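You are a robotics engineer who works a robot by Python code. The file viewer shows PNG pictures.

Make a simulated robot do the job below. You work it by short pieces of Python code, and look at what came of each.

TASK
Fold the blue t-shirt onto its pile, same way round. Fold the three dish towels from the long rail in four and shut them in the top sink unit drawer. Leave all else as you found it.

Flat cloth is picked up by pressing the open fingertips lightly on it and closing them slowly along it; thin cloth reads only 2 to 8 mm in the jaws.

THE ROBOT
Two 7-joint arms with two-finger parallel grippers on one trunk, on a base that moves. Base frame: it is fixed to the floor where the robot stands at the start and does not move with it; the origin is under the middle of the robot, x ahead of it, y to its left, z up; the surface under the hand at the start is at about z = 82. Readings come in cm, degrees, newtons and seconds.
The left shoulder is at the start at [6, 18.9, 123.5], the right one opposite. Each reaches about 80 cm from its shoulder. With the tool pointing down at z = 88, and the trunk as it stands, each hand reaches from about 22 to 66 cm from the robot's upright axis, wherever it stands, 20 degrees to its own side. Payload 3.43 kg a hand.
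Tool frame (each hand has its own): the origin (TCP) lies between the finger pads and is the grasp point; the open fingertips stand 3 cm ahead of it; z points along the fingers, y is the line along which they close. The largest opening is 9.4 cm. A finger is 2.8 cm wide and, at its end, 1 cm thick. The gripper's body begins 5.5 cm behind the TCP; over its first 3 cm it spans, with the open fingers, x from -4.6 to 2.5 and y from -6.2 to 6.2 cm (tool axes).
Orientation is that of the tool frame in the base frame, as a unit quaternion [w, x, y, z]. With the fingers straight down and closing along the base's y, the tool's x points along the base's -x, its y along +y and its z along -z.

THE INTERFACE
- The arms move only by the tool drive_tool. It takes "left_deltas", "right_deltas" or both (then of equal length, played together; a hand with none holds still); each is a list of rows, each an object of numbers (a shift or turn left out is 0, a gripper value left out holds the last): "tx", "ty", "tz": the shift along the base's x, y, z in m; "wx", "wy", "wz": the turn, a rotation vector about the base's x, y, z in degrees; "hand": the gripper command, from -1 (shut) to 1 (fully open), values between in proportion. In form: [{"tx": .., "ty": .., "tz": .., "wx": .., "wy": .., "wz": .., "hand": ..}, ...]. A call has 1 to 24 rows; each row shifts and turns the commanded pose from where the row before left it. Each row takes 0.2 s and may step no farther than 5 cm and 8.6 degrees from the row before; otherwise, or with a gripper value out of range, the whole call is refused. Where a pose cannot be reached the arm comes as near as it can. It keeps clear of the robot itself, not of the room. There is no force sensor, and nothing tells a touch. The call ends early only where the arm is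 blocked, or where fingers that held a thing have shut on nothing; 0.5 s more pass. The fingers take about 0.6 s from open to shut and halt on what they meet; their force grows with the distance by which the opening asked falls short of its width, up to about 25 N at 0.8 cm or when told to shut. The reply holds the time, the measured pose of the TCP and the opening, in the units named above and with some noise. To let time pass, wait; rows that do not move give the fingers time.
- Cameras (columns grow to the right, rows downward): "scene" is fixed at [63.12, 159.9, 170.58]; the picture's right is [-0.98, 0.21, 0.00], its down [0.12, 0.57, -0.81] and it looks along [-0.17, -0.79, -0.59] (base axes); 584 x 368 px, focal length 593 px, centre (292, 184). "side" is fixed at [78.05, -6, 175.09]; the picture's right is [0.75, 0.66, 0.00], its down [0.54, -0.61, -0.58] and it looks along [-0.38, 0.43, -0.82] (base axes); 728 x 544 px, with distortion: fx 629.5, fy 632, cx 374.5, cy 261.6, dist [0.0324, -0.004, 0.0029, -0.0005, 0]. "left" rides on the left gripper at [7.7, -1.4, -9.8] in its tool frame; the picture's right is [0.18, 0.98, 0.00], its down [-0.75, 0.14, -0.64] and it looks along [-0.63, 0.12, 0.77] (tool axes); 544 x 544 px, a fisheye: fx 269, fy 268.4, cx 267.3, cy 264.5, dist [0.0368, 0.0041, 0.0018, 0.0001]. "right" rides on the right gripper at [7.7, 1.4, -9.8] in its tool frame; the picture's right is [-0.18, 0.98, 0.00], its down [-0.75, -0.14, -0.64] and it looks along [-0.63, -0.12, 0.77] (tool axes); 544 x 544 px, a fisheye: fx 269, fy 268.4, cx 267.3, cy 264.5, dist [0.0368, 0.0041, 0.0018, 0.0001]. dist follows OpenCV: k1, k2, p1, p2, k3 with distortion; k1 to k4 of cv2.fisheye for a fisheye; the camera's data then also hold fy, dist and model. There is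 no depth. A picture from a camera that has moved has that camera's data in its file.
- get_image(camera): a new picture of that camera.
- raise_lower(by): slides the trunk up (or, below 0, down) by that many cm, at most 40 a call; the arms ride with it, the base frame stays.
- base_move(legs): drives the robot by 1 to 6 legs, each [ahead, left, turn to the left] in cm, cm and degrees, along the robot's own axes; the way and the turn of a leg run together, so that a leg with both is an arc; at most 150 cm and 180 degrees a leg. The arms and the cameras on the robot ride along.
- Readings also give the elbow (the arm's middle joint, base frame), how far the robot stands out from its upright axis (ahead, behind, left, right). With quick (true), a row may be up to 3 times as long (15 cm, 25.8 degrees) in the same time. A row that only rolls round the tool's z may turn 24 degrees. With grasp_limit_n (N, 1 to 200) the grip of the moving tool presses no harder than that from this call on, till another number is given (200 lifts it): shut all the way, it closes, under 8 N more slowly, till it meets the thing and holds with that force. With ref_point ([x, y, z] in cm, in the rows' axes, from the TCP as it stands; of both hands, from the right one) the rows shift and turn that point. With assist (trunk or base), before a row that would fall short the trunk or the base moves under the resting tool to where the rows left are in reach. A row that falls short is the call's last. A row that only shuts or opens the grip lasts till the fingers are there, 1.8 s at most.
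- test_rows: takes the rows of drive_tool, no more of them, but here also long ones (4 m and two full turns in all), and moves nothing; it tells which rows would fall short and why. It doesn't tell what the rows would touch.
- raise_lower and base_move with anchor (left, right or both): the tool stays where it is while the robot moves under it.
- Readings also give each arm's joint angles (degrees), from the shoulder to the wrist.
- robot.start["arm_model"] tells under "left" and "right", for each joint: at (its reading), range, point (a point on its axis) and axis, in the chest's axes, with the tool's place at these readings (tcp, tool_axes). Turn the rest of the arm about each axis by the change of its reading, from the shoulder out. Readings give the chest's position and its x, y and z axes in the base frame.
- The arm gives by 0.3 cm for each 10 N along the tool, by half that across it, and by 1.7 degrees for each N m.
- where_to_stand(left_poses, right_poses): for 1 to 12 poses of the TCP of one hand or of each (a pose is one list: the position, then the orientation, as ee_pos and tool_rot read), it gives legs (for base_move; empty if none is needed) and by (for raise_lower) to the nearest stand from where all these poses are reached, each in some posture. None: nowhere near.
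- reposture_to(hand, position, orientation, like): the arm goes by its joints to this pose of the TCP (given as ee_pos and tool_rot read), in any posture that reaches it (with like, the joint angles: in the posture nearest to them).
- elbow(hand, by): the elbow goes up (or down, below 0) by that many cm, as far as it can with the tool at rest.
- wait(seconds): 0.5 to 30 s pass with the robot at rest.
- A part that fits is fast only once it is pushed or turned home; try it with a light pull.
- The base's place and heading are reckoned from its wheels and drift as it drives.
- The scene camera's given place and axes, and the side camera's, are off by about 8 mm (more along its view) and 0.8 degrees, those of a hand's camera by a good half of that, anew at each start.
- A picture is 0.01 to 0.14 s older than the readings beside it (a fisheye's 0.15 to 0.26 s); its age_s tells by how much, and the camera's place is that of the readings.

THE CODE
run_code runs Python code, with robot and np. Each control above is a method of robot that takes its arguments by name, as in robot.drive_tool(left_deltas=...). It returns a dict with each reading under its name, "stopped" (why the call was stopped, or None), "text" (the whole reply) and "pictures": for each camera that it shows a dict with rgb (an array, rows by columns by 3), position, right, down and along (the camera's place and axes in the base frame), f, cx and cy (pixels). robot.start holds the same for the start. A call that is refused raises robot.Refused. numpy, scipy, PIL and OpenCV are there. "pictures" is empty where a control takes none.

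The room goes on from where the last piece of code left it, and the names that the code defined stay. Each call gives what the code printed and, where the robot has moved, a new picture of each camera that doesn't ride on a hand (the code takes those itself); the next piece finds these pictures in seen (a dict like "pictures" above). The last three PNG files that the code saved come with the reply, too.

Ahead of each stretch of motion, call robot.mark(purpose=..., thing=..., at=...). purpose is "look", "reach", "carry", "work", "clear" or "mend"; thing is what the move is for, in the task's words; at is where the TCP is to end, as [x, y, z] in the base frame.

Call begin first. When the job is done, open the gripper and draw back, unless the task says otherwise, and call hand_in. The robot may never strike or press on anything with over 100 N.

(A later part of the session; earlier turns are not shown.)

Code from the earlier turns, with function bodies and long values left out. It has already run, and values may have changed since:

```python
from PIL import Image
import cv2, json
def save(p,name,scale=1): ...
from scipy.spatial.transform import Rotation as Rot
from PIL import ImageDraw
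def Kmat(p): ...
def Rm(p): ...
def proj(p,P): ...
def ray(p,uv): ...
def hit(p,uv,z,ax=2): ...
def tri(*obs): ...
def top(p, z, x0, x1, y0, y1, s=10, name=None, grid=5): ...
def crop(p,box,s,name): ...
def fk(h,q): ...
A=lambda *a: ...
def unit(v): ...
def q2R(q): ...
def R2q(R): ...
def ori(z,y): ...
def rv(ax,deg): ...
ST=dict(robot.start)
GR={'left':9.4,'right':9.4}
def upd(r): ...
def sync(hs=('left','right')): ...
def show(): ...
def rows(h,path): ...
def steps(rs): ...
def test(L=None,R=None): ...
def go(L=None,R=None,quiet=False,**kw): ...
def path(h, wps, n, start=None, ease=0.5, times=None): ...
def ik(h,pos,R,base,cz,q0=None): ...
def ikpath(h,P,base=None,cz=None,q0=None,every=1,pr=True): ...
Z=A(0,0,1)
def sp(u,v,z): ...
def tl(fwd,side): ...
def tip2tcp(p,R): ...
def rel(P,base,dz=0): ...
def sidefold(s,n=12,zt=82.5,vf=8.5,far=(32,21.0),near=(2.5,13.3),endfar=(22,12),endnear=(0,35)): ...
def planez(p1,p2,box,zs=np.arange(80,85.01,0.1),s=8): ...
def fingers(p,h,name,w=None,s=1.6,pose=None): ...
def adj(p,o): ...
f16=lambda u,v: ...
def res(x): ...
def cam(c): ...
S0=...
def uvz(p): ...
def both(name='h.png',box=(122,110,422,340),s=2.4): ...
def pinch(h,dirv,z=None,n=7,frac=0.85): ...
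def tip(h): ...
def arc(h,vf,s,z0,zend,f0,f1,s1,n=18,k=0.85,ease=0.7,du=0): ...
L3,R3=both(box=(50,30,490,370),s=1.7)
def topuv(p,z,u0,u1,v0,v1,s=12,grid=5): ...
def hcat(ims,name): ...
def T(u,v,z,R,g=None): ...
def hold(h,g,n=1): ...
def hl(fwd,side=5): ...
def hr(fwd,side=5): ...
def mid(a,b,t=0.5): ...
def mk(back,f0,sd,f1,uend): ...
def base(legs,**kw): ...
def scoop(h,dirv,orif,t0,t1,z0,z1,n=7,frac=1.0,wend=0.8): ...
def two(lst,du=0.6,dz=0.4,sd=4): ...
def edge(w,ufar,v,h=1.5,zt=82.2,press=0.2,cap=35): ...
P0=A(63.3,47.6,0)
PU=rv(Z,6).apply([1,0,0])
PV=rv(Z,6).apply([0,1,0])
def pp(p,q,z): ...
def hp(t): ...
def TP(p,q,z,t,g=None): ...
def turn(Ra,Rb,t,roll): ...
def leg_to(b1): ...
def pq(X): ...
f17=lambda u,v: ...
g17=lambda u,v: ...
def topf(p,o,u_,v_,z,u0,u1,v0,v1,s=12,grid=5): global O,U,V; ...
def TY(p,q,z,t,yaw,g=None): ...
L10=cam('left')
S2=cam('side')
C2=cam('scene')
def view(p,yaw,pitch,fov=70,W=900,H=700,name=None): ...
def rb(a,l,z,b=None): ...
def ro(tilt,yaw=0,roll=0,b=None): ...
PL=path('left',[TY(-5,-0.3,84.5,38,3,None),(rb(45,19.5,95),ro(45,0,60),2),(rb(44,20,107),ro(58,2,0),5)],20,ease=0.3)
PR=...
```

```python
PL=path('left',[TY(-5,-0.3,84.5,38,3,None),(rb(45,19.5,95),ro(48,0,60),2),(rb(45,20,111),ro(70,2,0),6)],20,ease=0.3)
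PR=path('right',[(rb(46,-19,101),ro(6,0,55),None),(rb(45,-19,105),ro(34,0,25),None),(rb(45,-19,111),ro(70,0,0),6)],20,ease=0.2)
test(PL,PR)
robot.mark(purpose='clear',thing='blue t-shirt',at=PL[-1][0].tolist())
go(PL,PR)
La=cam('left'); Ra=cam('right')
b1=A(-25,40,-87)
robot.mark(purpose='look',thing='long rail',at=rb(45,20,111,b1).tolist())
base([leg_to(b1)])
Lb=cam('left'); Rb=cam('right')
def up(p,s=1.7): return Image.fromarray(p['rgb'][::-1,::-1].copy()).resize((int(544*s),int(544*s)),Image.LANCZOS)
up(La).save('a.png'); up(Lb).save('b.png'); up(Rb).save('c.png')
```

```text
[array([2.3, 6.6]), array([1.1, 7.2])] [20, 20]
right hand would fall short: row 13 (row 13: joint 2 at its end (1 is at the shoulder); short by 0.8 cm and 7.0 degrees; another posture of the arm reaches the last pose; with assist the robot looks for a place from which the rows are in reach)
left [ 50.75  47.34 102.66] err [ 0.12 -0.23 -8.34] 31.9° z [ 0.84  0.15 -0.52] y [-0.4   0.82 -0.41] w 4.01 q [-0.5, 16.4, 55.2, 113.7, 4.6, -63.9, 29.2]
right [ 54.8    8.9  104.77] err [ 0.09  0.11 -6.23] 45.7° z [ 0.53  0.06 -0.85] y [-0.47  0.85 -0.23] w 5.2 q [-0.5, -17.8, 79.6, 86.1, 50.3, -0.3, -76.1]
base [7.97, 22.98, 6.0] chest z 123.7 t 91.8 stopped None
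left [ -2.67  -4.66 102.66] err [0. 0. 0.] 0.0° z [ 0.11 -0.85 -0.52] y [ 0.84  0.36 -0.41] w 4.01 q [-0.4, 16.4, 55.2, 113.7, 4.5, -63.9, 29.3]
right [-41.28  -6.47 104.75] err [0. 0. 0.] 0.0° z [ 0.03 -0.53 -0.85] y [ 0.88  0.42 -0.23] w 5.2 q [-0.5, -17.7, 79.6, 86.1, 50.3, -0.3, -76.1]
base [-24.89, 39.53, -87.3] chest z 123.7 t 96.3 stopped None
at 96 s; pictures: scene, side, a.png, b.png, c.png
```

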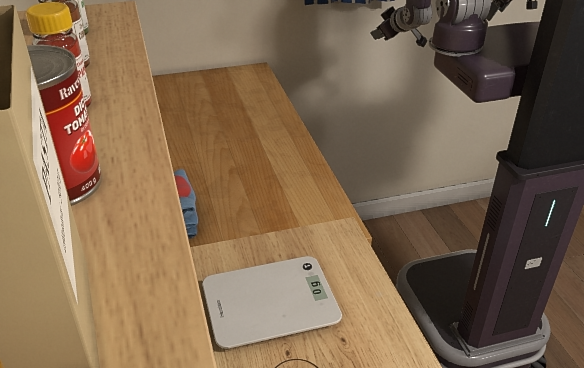

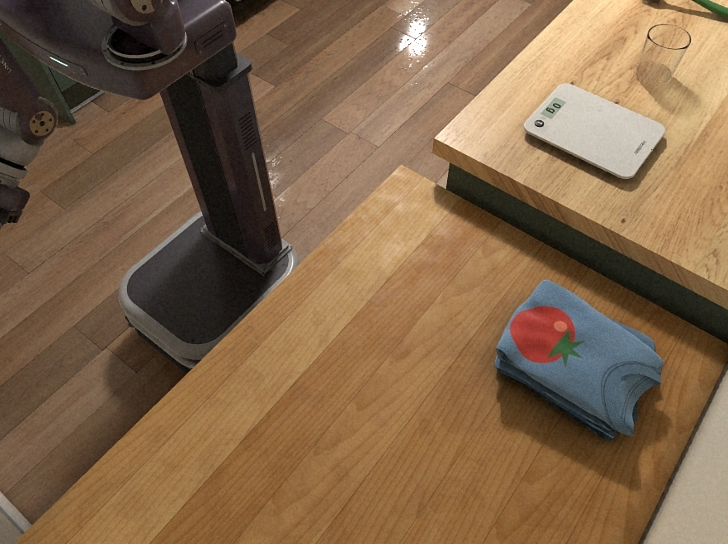

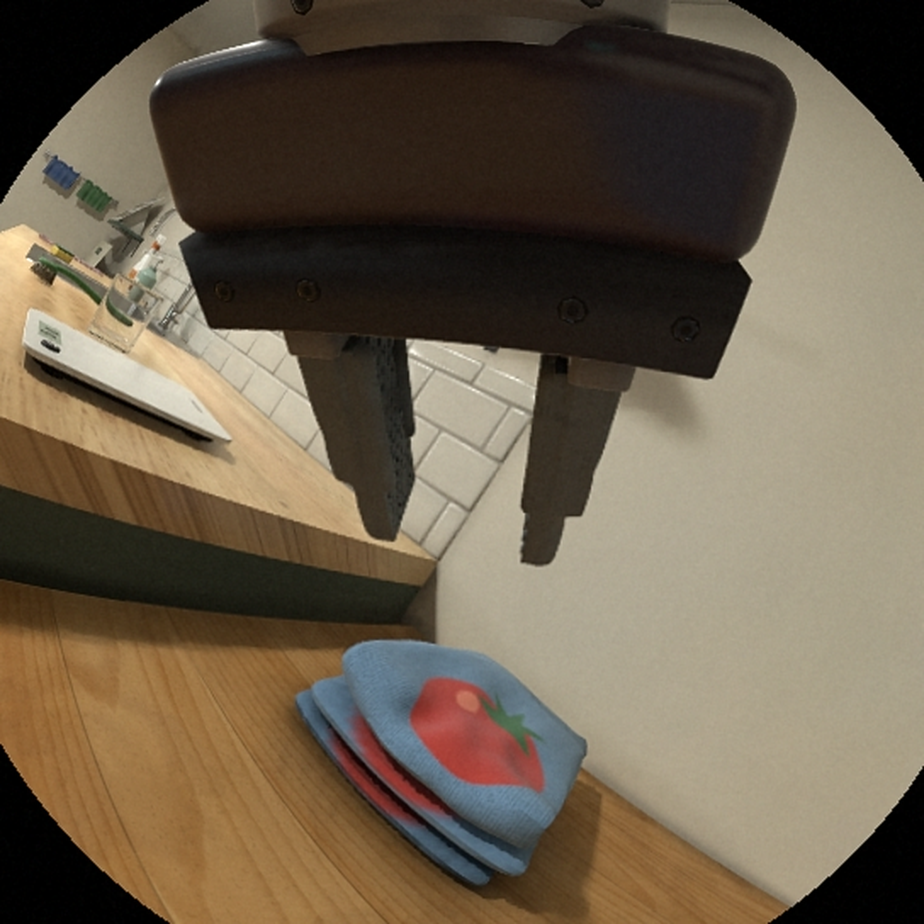

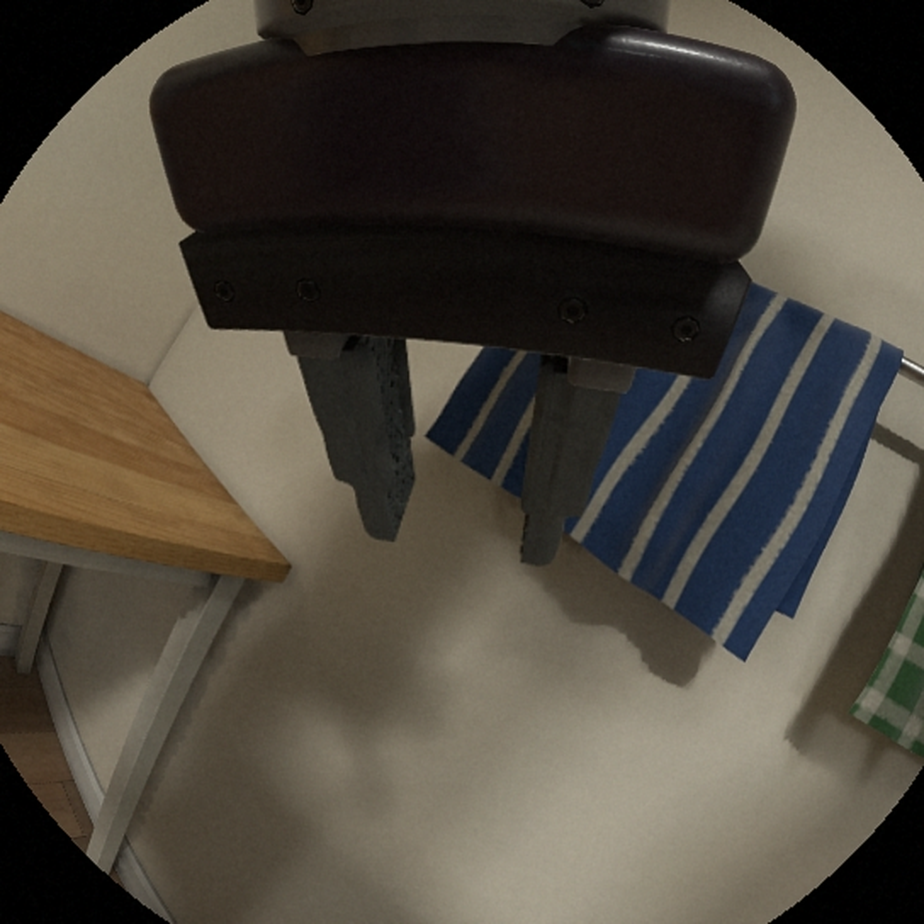

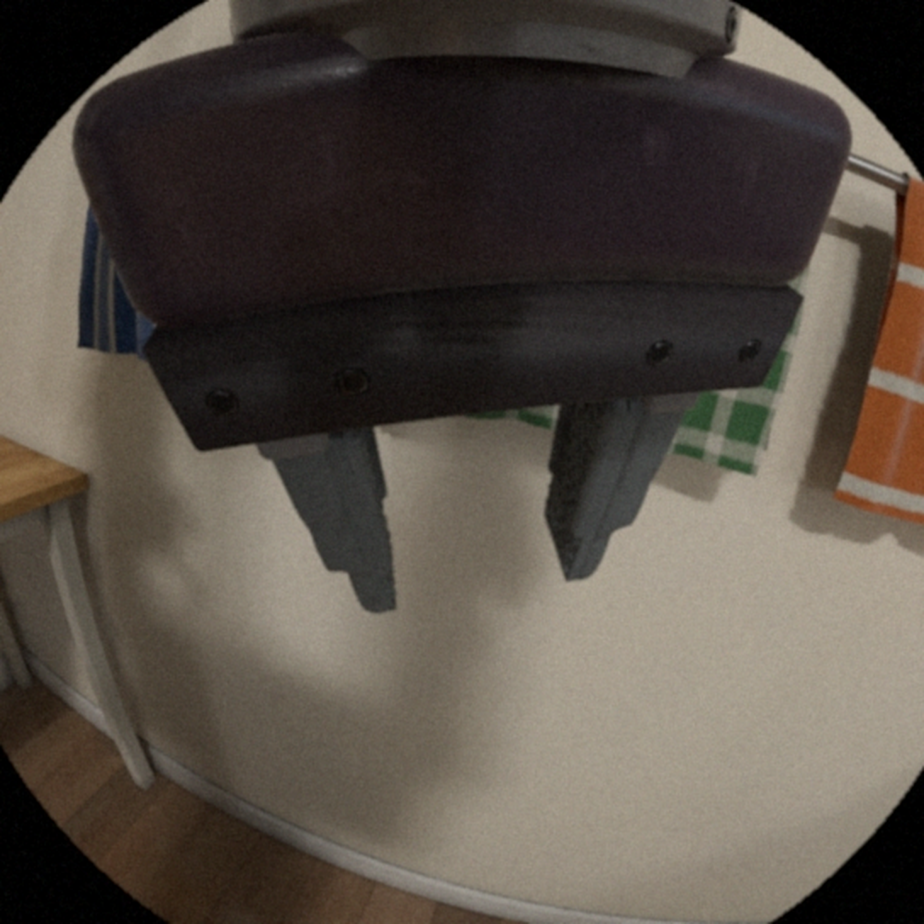

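```python
def ok(L=None,R=None):
    kw={}
    if L: kw['left_deltas']=rows('left',L)
    if R: kw['right_deltas']=rows('right',R)
    t=robot.test_rows(**kw)['text']; st=[steps(v) for v in kw.values()]
    good='every row is in reach' in t and all(a<=5 and b<=8.6 for a,b in st)
    if not good: print('NOT OK',np.round(st,1),t)
    return good
def run(L=None,R=None,**kw):
    if not ok(L,R): raise RuntimeError('path not ok')
    return go(L,R,**kw)
GR['left']=4.1; GR['right']=5.3
u17=lambda u,v:(543-((u+.5)/1.7-.5),543-((v+.5)/1.7-.5))
print('table corner',tri((Lb,u17(291,566)),(Rb,u17(88,474))),'leg foot',tri((Lb,u17(110,872)),(Rb,u17(146,788))))
print('blue BL',tri((Lb,u17(426,436)),(Rb,u17(79,346))))
C3=cam('scene'); crop(C3,(280,0,584,60),4,'a.png')
print('blue BL',tri((Lb,u17(426,436)),(Rb,u17(79,346)),(C3,(304.5,4))))
print('skirting',hit(Rb,[u17(200,815),u17(400,895)],0).round(1))
for y in (-24,-27): print(y,hit(Lb,[u17(426,436),u17(745,661),u17(795,618),u17(903,358),u17(853,715)],y,ax=1).round(1).tolist(),hit(Rb,[u17(757,474),u17(837,494),u17(905,183),u17(852,163)],y,ax=1).round(1).tolist())
```

```text
table corner (array([ 26.56, -31.6 ,  82.5 ]), [0.44, 0.44]) leg foot (array([ 27.46, -25.59,   9.27]), [2.91, 2.91])
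blue BL (array([ 15.31, -25.79, 103.55]), [0.22, 0.22])
blue BL (array([ 16.97, -27.05, 103.42]), [0.64, 0.4, 0.31])
skirting [[ 15.8 -27.9  -0. ]
 [-33.7 -32.9   0. ]]
-24 [[14.0, -24.0, 103.7], [-14.8, -24.0, 102.1], [-16.1, -24.0, 105.9], [-16.3, -24.0, 126.1], [-22.7, -24.0, 102.8]] [[-55.1, -24.0, 103.7], [-61.2, -24.0, 103.8], [-61.6, -24.0, 124.7], [-57.5, -24.0, 124.7]]
-27 [[16.3, -27.0, 103.8], [-15.3, -27.0, 102.1], [-16.8, -27.0, 106.3], [-17.0, -27.0, 128.5], [-24.1, -27.0, 102.9]] [[-56.3, -27.0, 103.1], [-63.1, -27.0, 103.2], [-63.5, -27.0, 126.4], [-59.0, -27.0, 126.3]]
at 96 s; pictures: a.png
```

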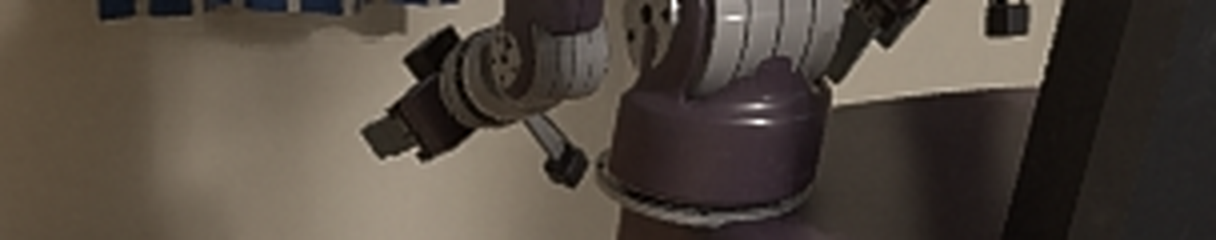

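```python
def hw(h,tilt,hd=-86.7,yaw=0):   # closing in the upright plane, camera outward
    return ro(tilt,yaw,-90 if h=='left' else 90,b=[0,0,hd])
def TT(p,R,g=None): return (tip2tcp(p,R),R,g)
b1=A(-3.7,42.4,-86.7)
def wp(a,l,z,b=b1): return rb(a,l,z,b)
for cz in (123.7,113):
  for t in (120,130):
    print(cz,t); ikpath('left',[TT(wp(62,14,98),hw('left',t)),TT(wp(70,14,105),hw('left',t)),TT(wp(50,14,120),hw('left',90)),TT(wp(48,14,128),hw('left',70))],b1,cz,q0=[0,60,30,60,0,-90,-90])
sync()
WL=rel([TT(wp(52,17,103),mid(ro(85,0,29,b=b1),hw('left',85)),5),TT(wp(61,14,98),hw('left',118),4.5)],b1)
WR=rel([TT(wp(54,-18,103),ro(60,0,45,b=b1),5),TT(wp(61,-14,98),hw('right',118),4.5)],b1)
PL=path('left',WL,22,ease=0.2); PR=path('right',WR,22,ease=0.2); test(PL,PR)
```

```text
123.7 120
l 0 [ 13.7 -16.1  96.5] q [  -8.   91.   32.   46.    7. -109.  -92.] e 0.00 elb [ 13.  10. 112.] wr [13.  2. 86.]
l 1 [ 14.2 -24.1 103.5] q [ -6.  85.  25.  45.   5. -95. -93.] e 0.00 elb [ 14.   8. 116.] wr [13. -6. 93.]
l 2 [ 13.   -3.7 120. ] q [-13.  17.  30. 135.  13. -92. -90.] e 0.00 elb [ 12.  19. 147.] wr [ 12.  17. 120.]
l 3 [ 12.9  -1.9 129. ] q [ -13.   -8.    9.  142.   23.  -34. -105.] e 0.00 elb [ 15.  36. 155.] wr [ 12.  17. 136.]
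123.7 130
l 0 [ 13.7 -16.4  96.1] q [  -7.  106.   20.   34.    6. -110.  -93.] e 0.00 elb [ 14.  12. 107.] wr [13. -1. 83.]
l 1 [ 14.2 -24.4 103.1] q [ -6. 103.  12.  31.   5. -96. -93.] e 0.00 elb [ 14.   9. 110.] wr [13. -9. 90.]
l 2 [ 13.   -3.7 120. ] q [-13.  23.  22. 140.  13. -94. -89.] e 0.00 elb [ 12.  18. 147.] wr [ 12.  17. 120.]
l 3 [ 12.9  -1.9 129. ] q [ -13.   -4.    2.  145.   22.  -35. -104.] e 0.00 elb [ 15.  36. 156.] wr [ 12.  17. 136.]
113 120
l 0 [ 13.7 -16.1  96.5] q [  -8.   64.   42.   65.    7. -111.  -91.] e 0.00 elb [ 13.   9. 112.] wr [13.  2. 86.]
l 1 [ 14.2 -24.1 103.5] q [ -6.  61.  33.  61.   5. -95. -93.] e 0.00 elb [ 14.   8. 116.] wr [13. -6. 93.]
l 2 [ 13.   -3.7 120. ] q [-13.  -6.  24. 136.  14. -65. -96.] e 0.00 elb [ 14.  31. 143.] wr [ 12.  17. 120.]
l 3 [ 12.9  -1.9 129. ] q [ -13.  -14.   -4.  133.   68.  -14. -152.] e 0.00 elb [ 16.  43. 145.] wr [ 12.  17. 136.]
113 130
l 0 [ 13.7 -16.4  96.1] q [  -7.   71.   45.   47.    6. -114.  -92.] e 0.00 elb [ 14.  10. 108.] wr [13. -1. 83.]
l 1 [ 14.2 -24.4 103.1] q [ -6.  70.  36.  43.   5. -98. -93.] e 0.00 elb [ 14.   8. 111.] wr [13. -9. 90.]
l 2 [ 13.   -3.7 120. ] q [-13.  -8.  27. 135.  15. -64. -96.] e 0.00 elb [ 14.  32. 143.] wr [ 12.  17. 120.]
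l 3 [ 12.9  -1.9 129. ] q [ -13.  -14.   -3.  133.   68.  -14. -152.] e 0.00 elb [ 16.  43. 145.] wr [ 12.  17. 136.]
[array([1.2, 7.2]), array([0.9, 5.8])] [22, 22]
every row is in reach
at 96 s; pictures: scene, side
```

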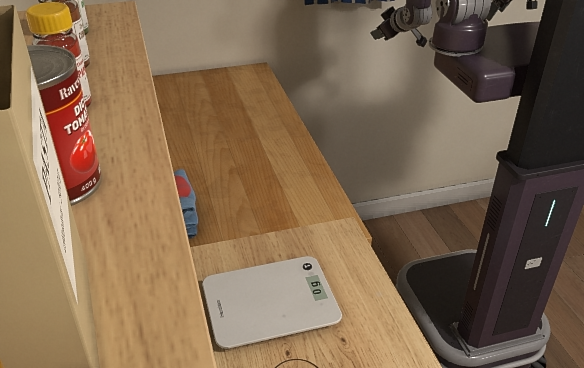

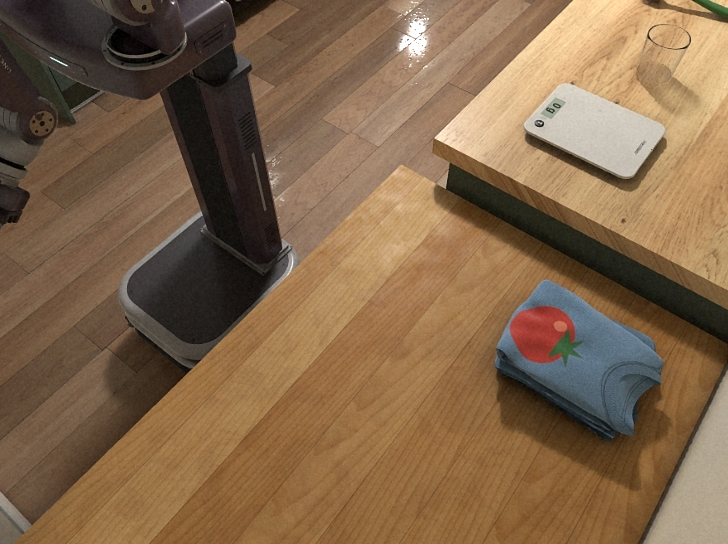

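```python
robot.mark(purpose='reach',thing='blue striped dish towel',at=TT(wp(61,14,98),hw('left',118))[0].tolist())
base([leg_to(b1)])
Lc=cam('left'); Rc=cam('right')
WL=[TT(wp(52,17,103),mid(ro(85,0,29,b=b1),hw('left',85)),5),TT(wp(61,14,98),hw('left',118),4.5)]
WR=[TT(wp(54,-18,103),ro(60,0,45,b=b1),5),TT(wp(61,-14,98),hw('right',118),4.5)]
PL=path('left',WL,22,ease=0.2); PR=path('right',WR,22,ease=0.2); run(PL,PR)
Ld=cam('left'); Rd=cam('right')
save(Ld,'L.png',1.7); save(Rd,'R.png',1.7)
```

```text
left [ 18.44  -1.48 102.66] err [0. 0. 0.] 0.0° z [ 0.11 -0.85 -0.52] y [ 0.84  0.37 -0.41] w 4.01 q [-0.4, 16.4, 55.2, 113.7, 4.5, -63.9, 29.3]
right [-20.18  -3.61 104.74] err [0. 0. 0.] 0.0° z [ 0.03 -0.53 -0.85] y [ 0.88  0.42 -0.23] w 5.2 q [-0.5, -17.7, 79.5, 86.1, 50.3, -0.3, -76.1]
base [-4.01, 42.57, -86.8] chest z 123.69 t 98.6 stopped None
left [ 13.69 -15.09  96.55] err [ 0.05 -0.04 -0.04] 0.3° z [ 0.05 -0.88  0.47] y [-0.03  0.47  0.88] w 4.59 q [-7.3, 83.3, 43.7, 43.0, 6.7, -108.3, -91.5]
right [-14.35 -16.66  96.59] err [-0.03  0.   -0.  ] 0.2° z [ 0.05 -0.88  0.47] y [ 0.03 -0.47 -0.88] w 4.62 q [-8.8, 80.4, 55.5, 29.0, 8.0, -103.2, -92.5]
base [-4.02, 42.56, -86.8] chest z 123.51 t 104.6 stopped None
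at 105 s; pictures: scene, side, L.png, R.png
```

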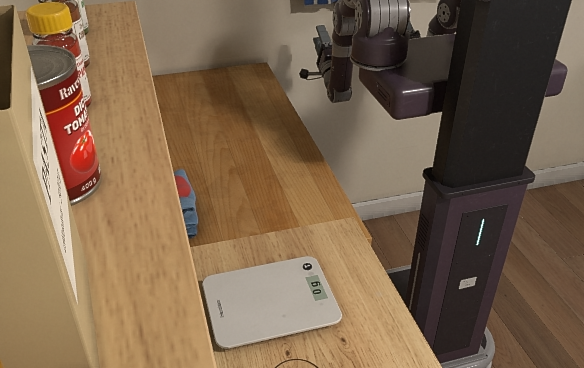

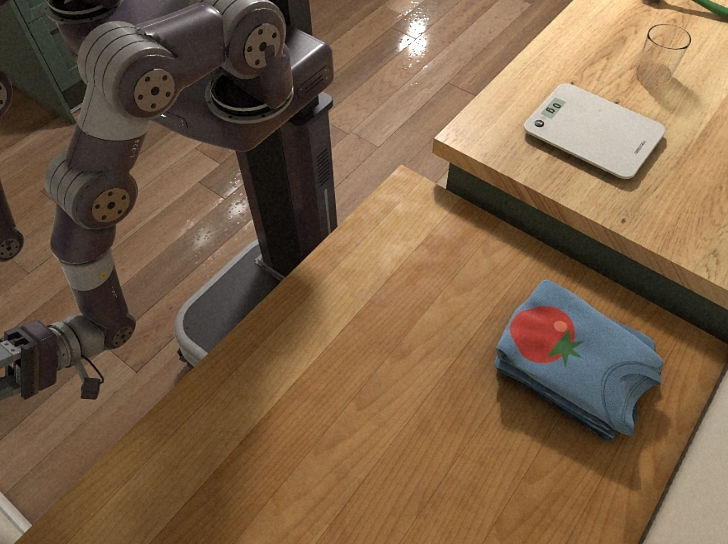

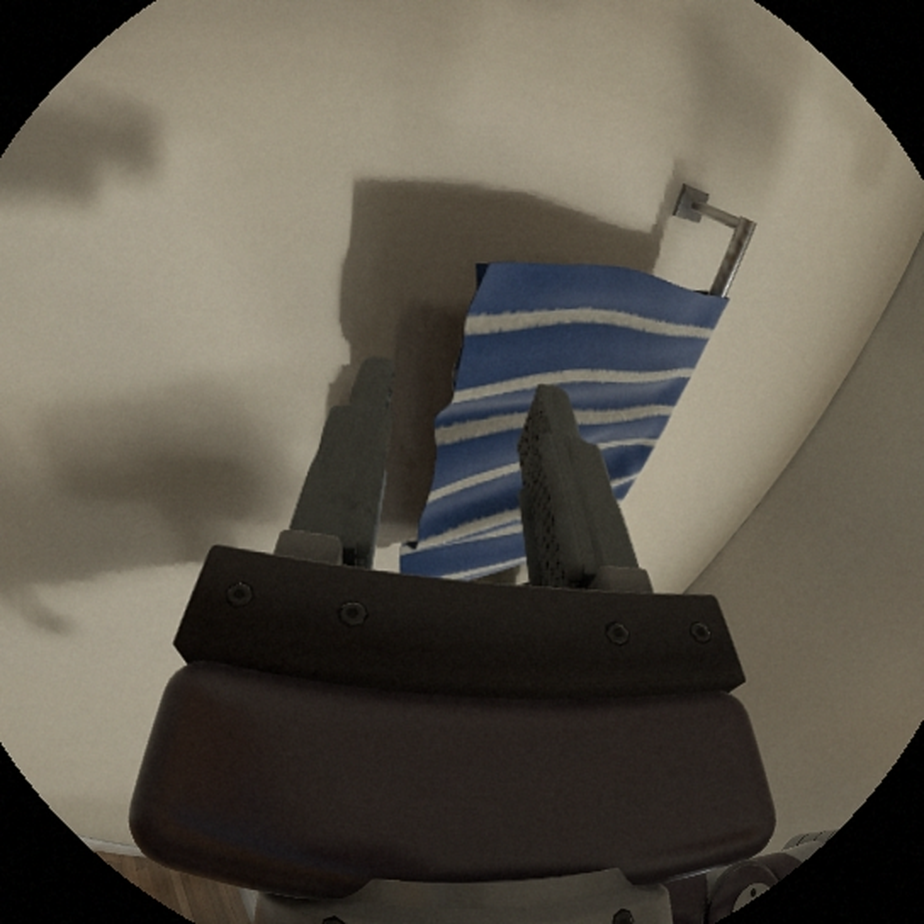

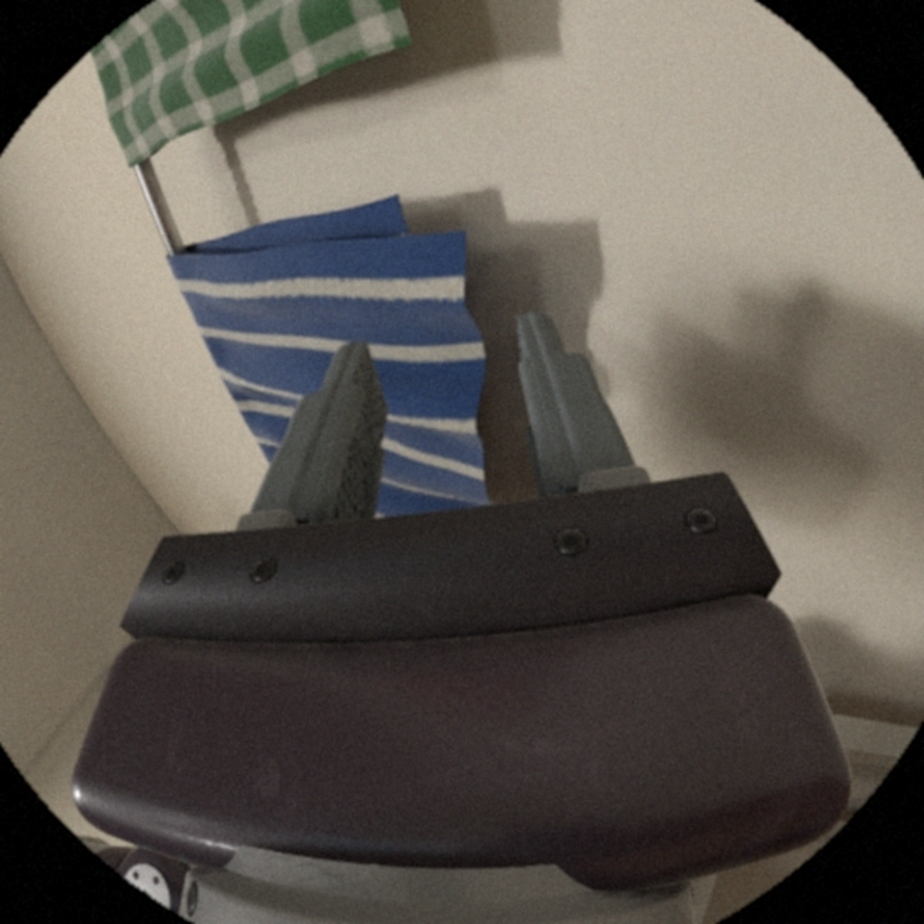

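```python
def wallview(p,a,l0,l1,z0,z1,s=20,b=None):
    b=b1 if b is None else b
    zs=z1-np.arange(int((z1-z0)*s))/s; ls=l1-np.arange(int((l1-l0)*s))/s
    X,Y=np.meshgrid(zs,ls,indexing='ij'); F=rv(Z,b[2]).apply([1,0,0]); Lf=rv(Z,b[2]).apply([0,1,0])
    uv=proj(p,A(b[0],b[1],0)+a*F+Y[...,None]*Lf+X[...,None]*Z).astype(np.float32)
    im=cv2.remap(p['rgb'],uv[...,0],uv[...,1],cv2.INTER_CUBIC); im=(255*(im/255.)**0.75).astype(np.uint8)
    I=Image.fromarray(im); D=ImageDraw.Draw(I,'RGBA')
    for x in np.arange(np.ceil(z0/5)*5,z1,5): D.line([(0,(z1-x)*s),(I.width,(z1-x)*s)],fill=(255,255,255,60)); D.text((2,(z1-x)*s),f'{x:.0f}',fill=(255,0,0,255))
    for y in np.arange(np.ceil(l0/5)*5,l1,5): D.line([((l1-y)*s,0),((l1-y)*s,I.height)],fill=(255,255,255,60)); D.text(((l1-y)*s+2,2),f'{y:.0f}',fill=(255,0,0,255))
    return I
def bw(X,b=None):
    b=b1 if b is None else b
    return rv(Z,-b[2]).apply(A(X)-A(b[0],b[1],0)).round(1)
def cropg(p,box,s,g=0.6):
    im=(255*(p['rgb']/255.)**g).astype(np.uint8); I=Image.fromarray(im).crop(box); return I.resize((int(I.width*s),int(I.height*s)),Image.LANCZOS)
hcat([cropg(Ld,(220,130,330,350),4.5),cropg(Rd,(210,100,320,320),4.5)],'a.png')
hcat([up(Lc,1.5),up(Rc,1.5)],'b.png')
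hcat([wallview(Ld,70,-22,22,95,133,17),wallview(Rd,70,-22,22,95,133,17)],'c.png')
```

```text
at 105 s; pictures: a.png, b.png, c.png
```

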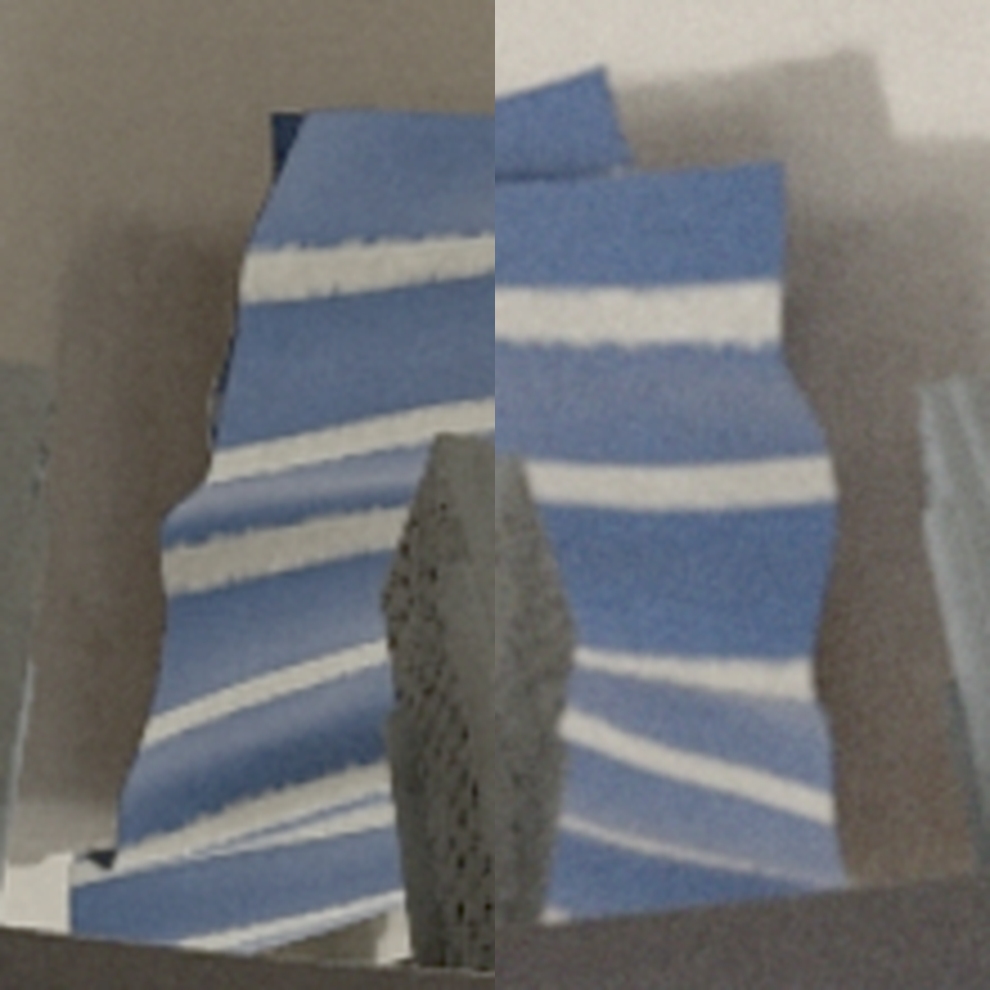

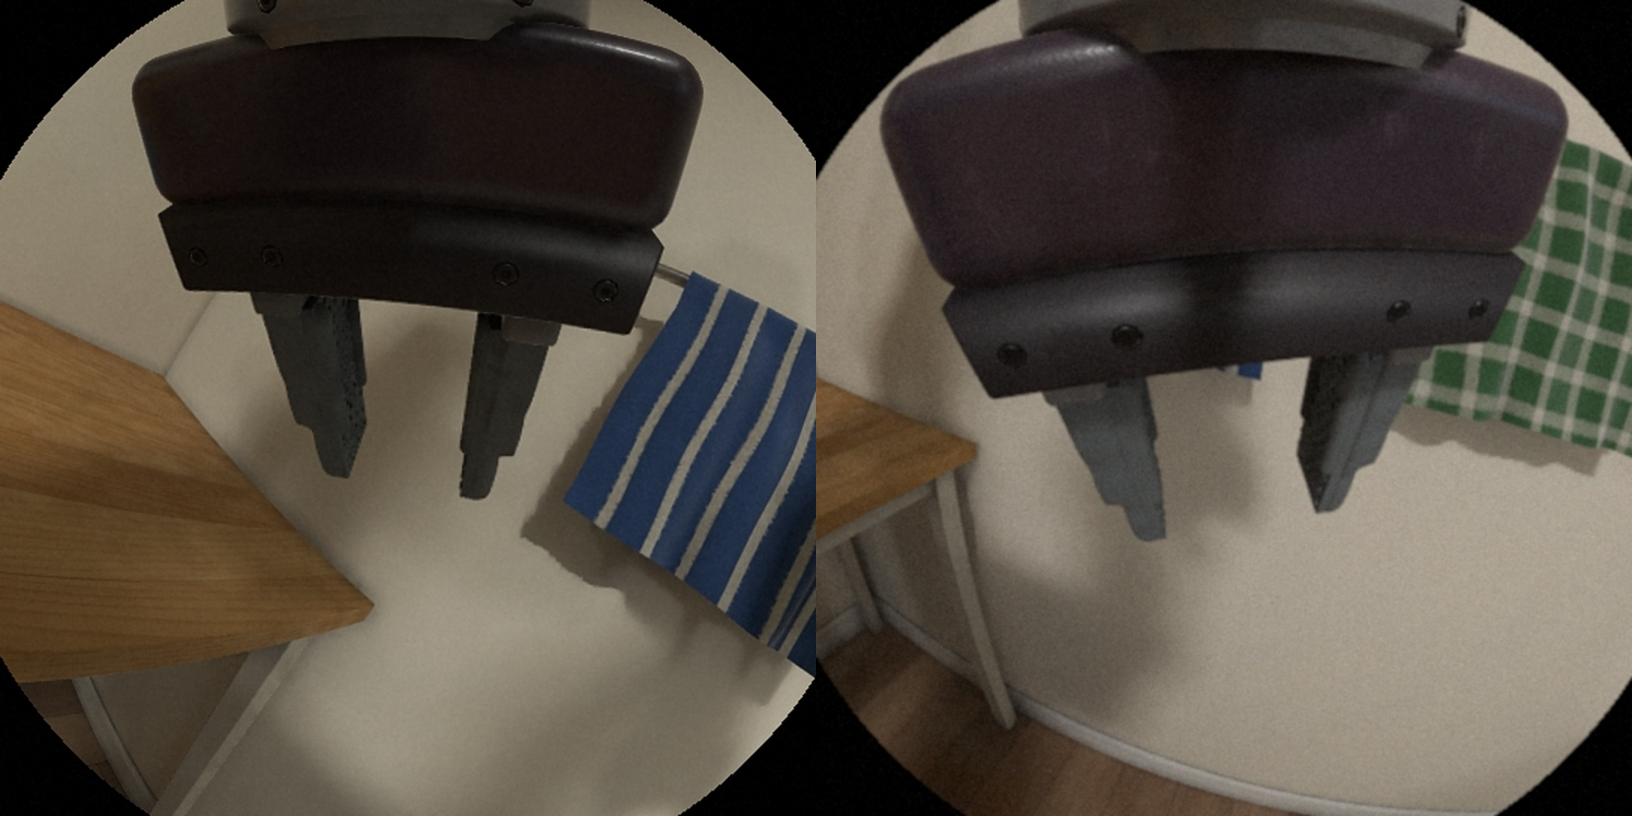

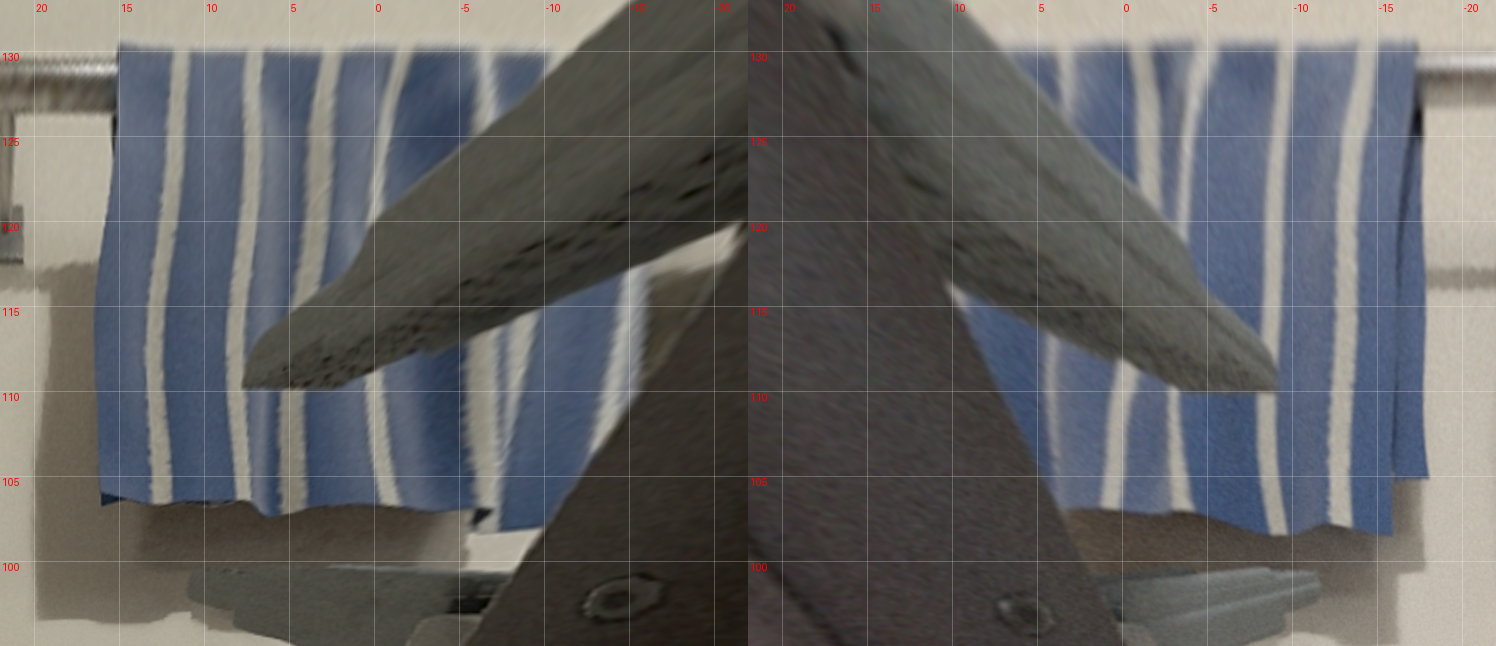

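```python
u15=lambda u,v:(543-((u+.5)/1.5-.5),543-((v+.5)/1.5-.5))
cl=lambda u,v:(220+(u+.5)/4.5-.5,130+(v+.5)/4.5-.5); cr=lambda u,v:(210+(u-495+.5)/4.5-.5,100+(v+.5)/4.5-.5)
def tb(n,*o):
    X,e=tri(*o); print(n,bw(X),e); return X
tb('FL',(Ld,cl(312,110)),(Lc,u15(565,500)),(Lb,u17(426,436)),(Rb,u17(79,346)))
tb('FL',(Ld,cl(312,110)),(Lc,u15(565,500)))
tb('FL s1',(Ld,cl(243,278)),(Lc,u15(601,525)),(Lb,u17(459,457)))
tb('FL s2',(Ld,cl(210,468)),(Lc,u15(646,554)),(Lb,u17(496,484)))
tb('FR',(Rd,cr(783,162)),(Lb,u17(745,661)),(Rc,u15(1262-816,379)))
tb('FR s1',(Rd,cr(781,312)),(Lb,u17(718,642)))
tb('FR s2',(Rd,cr(836,480)),(Lb,u17(670,605)))
tb('BR',(Rd,cr(605,66)),(Lb,u17(795,618)))
tb('topL',(Ld,g17(728,297)),(Lc,u15(693,272)))
tb('topR',(Rd,g17(168,256)),(Lb,u17(904,350)))
for a in (70,71,72,73,74):
    print(a,[bw(p['position']+ray(p,uv)[0]*(a-bw(p['position'])[0])/(rv(Z,-b1[2]).apply(ray(p,uv)[0])[0])) for p,uv in((Ld,cl(271,113)),(Ld,cl(312,110)),(Ld,cl(215,400)),(Ld,g17(690,203)))])
print(bw(Ld['position']),bw(Rd['position']))
hcat([cropg(Lc,(100,150,210,330),5),cropg(Lb,(220,220,330,360),5)],'a.png')
```

```text
FL [ 69.8  15.9 103.8] [0.45, 0.27, 0.25, 0.52]
FL [ 70.1  15.9 104.1] [0.24, 0.24]
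FL s1 [ 70.7  12.  103.8] [0.13, 0.12, 0.05]
FL s2 [ 70.2   7.4 103.6] [0.18, 0.17, 0.19]
FR [ 70.  -16.  101.6] [0.23, 0.53, 0.51]
FR s1 [ 69.5 -13.2 102. ] [0.28, 0.28]
FR s2 [ 70.9  -8.9 102.3] [0.43, 0.43]
BR [ 72.2 -17.9 106.6] [0.25, 0.25]
topL [ 70.5  14.9 130.8] [0.11, 0.11]
topR [ 70.  -17.4 130.4] [0.19, 0.19]
70 [array([ 70. ,  16.1, 103.2]), array([ 70. ,  16.2, 104.2]), array([ 70. ,   9.6, 103.3]), array([ 70. ,  21.8, 118.9])]
71 [array([ 71. ,  15.7, 103.9]), array([ 71. ,  15.8, 104.9]), array([ 71. ,   8.9, 104. ]), array([ 71. ,  21.8, 120.4])]
72 [array([ 72. ,  15.4, 104.6]), array([ 72. ,  15.5, 105.6]), array([ 72. ,   8.2, 104.7]), array([ 72. ,  21.7, 121.9])]
73 [array([ 73. ,  15.1, 105.2]), array([ 73. ,  15.2, 106.3]), array([ 73. ,   7.5, 105.3]), array([ 73. ,  21.7, 123.4])]
74 [array([ 74. ,  14.7, 105.9]), array([ 74. ,  14.8, 107. ]), array([ 74. ,   6.8, 106. ]), array([ 74. ,  21.6, 124.8])]
[50.9 22.6 90.6] [ 50.5 -20.9  90.7]
at 105 s; pictures: a.png
```

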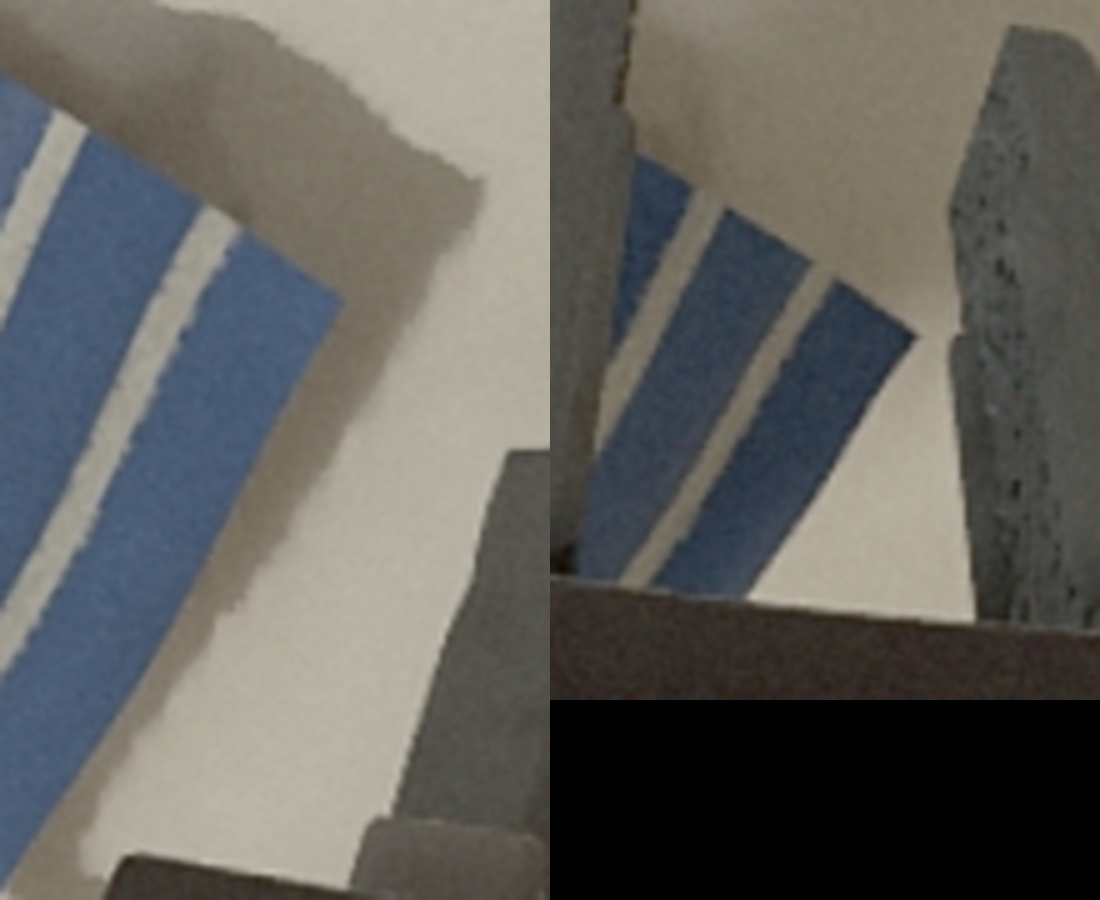

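```python
def low(h,a,l,z,t,w,b=None):
    # pose from the inner tip corner of the lower (wall-side) finger
    b=b1 if b is None else b; e=np.radians(t-90)
    return TT(wp(a-w/2*np.sin(e),l,z+w/2*np.cos(e),b),hw(h,t,b[2]),w)
PL=path('left',[low('left',71,14.2,100.3,128,4.5)],10,ease=0.8); PR=path('right',[low('right',71,-14.2,98.8,128,4.5)],10,ease=0.8)
robot.mark(purpose='reach',thing='blue striped dish towel',at=PL[-1][0].tolist())
run(PL,PR)
Le=cam('left'); Re=cam('right')
hcat([cropg(Le,(200,130,380,340),4.5),cropg(Re,(170,100,350,310),4.5)],'a.png')
```

```text
left [ 14.39 -23.91 100.21] err [ 0.04  0.01 -0.02] 0.3° z [ 0.05 -0.79  0.61] y [-0.03  0.61  0.79] w 4.59 q [-5.4, 103.8, 18.8, 22.9, 4.5, -93.5, -93.0]
right [-14.03 -25.59  98.61] err [-0.02 -0.03 -0.12] 0.3° z [ 0.05 -0.79  0.62] y [ 0.03 -0.61 -0.79] w 4.62 q [-6.4, 114.4, 10.7, 15.5, 5.0, -88.9, -94.3]
base [-4.02, 42.57, -86.8] chest z 123.37 t 107.8 stopped None
at 108 s; pictures: scene, side, a.png
```

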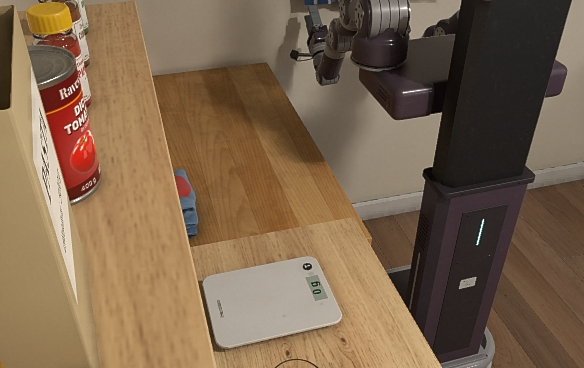

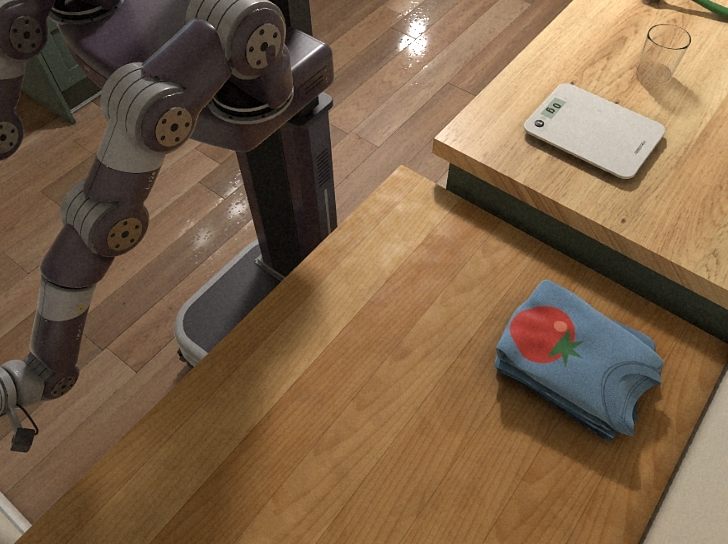

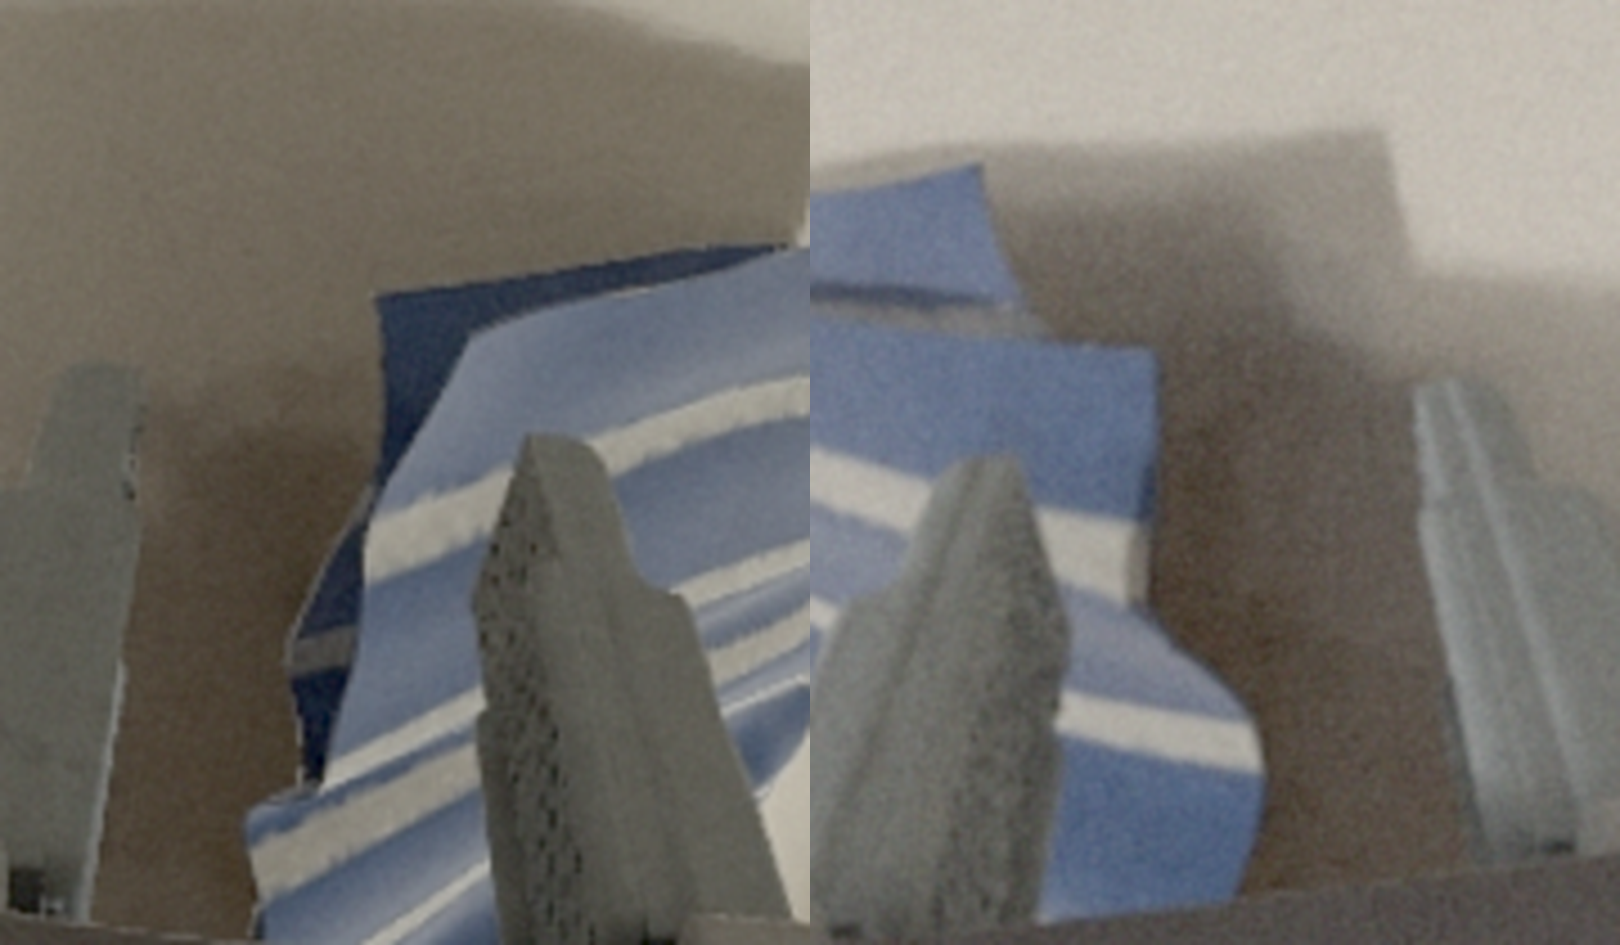

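```python
el=lambda u,v:(200+(u+.5)/4.5-.5,130+(v+.5)/4.5-.5); er=lambda u,v:(170+(u-810+.5)/4.5-.5,100+(v+.5)/4.5-.5)
tb('FL',(Ld,cl(312,110)),(Le,el(469,336)))
tb('FL+',(Ld,cl(312,110)),(Le,el(469,336)),(Lc,u15(565,500)))
tb('BL',(Ld,cl(271,113)),(Le,el(376,297)))
tb('F s1',(Ld,cl(243,278)),(Le,el(366,555)))
tb('F s1+',(Ld,cl(243,278)),(Le,el(366,555)),(Lc,u15(601,525)))
tb('B s2',(Ld,cl(213,400)),(Le,el(286,660)))
tb('FR',(Rd,cr(783,162)),(Re,er(1157,351)))
tb('BR',(Rd,cr(605,66)),(Re,er(983,163)))
def ata(p,uv,a,b=None):
    b=b1 if b is None else b
    o=rv(Z,-b[2]).apply(A(p['position'])-A(b[0],b[1],0)); d=rv(Z,-b[2]).apply(ray(p,uv)[0]); return (o+d*(a-o[0])/d[0]).round(1)
for a in (70,71,72): print(a,[ata(Le,el(*uv),a) for uv in((469,336),(420,420),(378,490),(376,297),(383,400))])
```

```text
FL [ 69.6  16.3 103.9] [0.02, 0.02]
FL+ [ 69.9  16.  104.1] [0.17, 0.18, 0.33]
BL [ 72.3  15.3 104.8] [0.08, 0.08]
F s1 [ 70.1  12.5 103.6] [0.1, 0.1]
F s1+ [ 70.5  12.1 103.9] [0.14, 0.2, 0.2]
B s2 [ 72.6   7.8 105. ] [0.03, 0.03]
FR [ 70.2 -15.8 101.6] [0.04, 0.04]
BR [ 72.1 -17.7 106.4] [0.04, 0.04]
70 [array([ 70. ,  16. , 104.4]), array([ 70. ,  14.8, 103.9]), array([ 70. ,  13.8, 103.4]), array([ 70. ,  16.9, 102.5]), array([ 70. ,  15.3, 103.1])]
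71 [array([ 71. ,  15.3, 105.6]), array([ 71. ,  14. , 105.1]), array([ 71. ,  12.8, 104.6]), array([ 71. ,  16.2, 103.6]), array([ 71. ,  14.5, 104.2])]
72 [array([ 72. ,  14.6, 106.9]), array([ 72. ,  13.1, 106.3]), array([ 72. ,  11.9, 105.7]), array([ 72. ,  15.6, 104.6]), array([ 72. ,  13.7, 105.3])]
at 108 s; pictures: none, as the robot has not moved
```

```python
def hemgrip(h,a,l,z,t=128,b=None,l0=None):
    # a,z: front hem
    W=[low(h,a+0.85,l,z-0.7,t,4.5,b)]
    P=path(h,W,4,ease=0.3)
    for da,dz,w in((0.8,0.0,4.1),(0.75,0.6,3.6),(0.6,1.2,3.0),(0.45,1.7,2.4),(0.25,2.2,1.8),(0.05,2.6,1.3)): P.append(low(h,a+da,l,z+dz,t,w,b))
    p=low(h,a-0.35,l,z+3.0,t,0.2,b); P+=[(p[0],p[1],0)]*3
    return P
PL=hemgrip('left',69.95,14.1,103.75); PR=hemgrip('right',70.1,-13.9,101.75)
robot.mark(purpose='reach',thing='blue striped dish towel',at=PL[-1][0].tolist())
run(PL,PR)
Le=cam('left'); Re=cam('right')
hcat([cropg(Le,(180,110,380,340),4),cropg(Re,(170,100,370,330),4)],'a.png')
```

```text
left [ 14.31 -23.8  104.99] err [0.07 0.05 0.01] 0.2° z [ 0.05 -0.79  0.61] y [-0.04  0.61  0.79] w 0.2 q [-5.5, 87.8, 29.8, 32.0, 4.5, -97.8, -92.8]
right [-13.64 -25.6  102.93] err [ 0.06  0.01 -0.05] 0.2° z [ 0.04 -0.79  0.61] y [ 0.03 -0.61 -0.79] w 0.2 q [-7.0, 96.1, 23.4, 28.0, 5.5, -95.7, -93.8]
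base [-4.02, 42.57, -86.8] chest z 124.0 t 111.3 stopped None
at 111 s; pictures: scene, side, a.png
```

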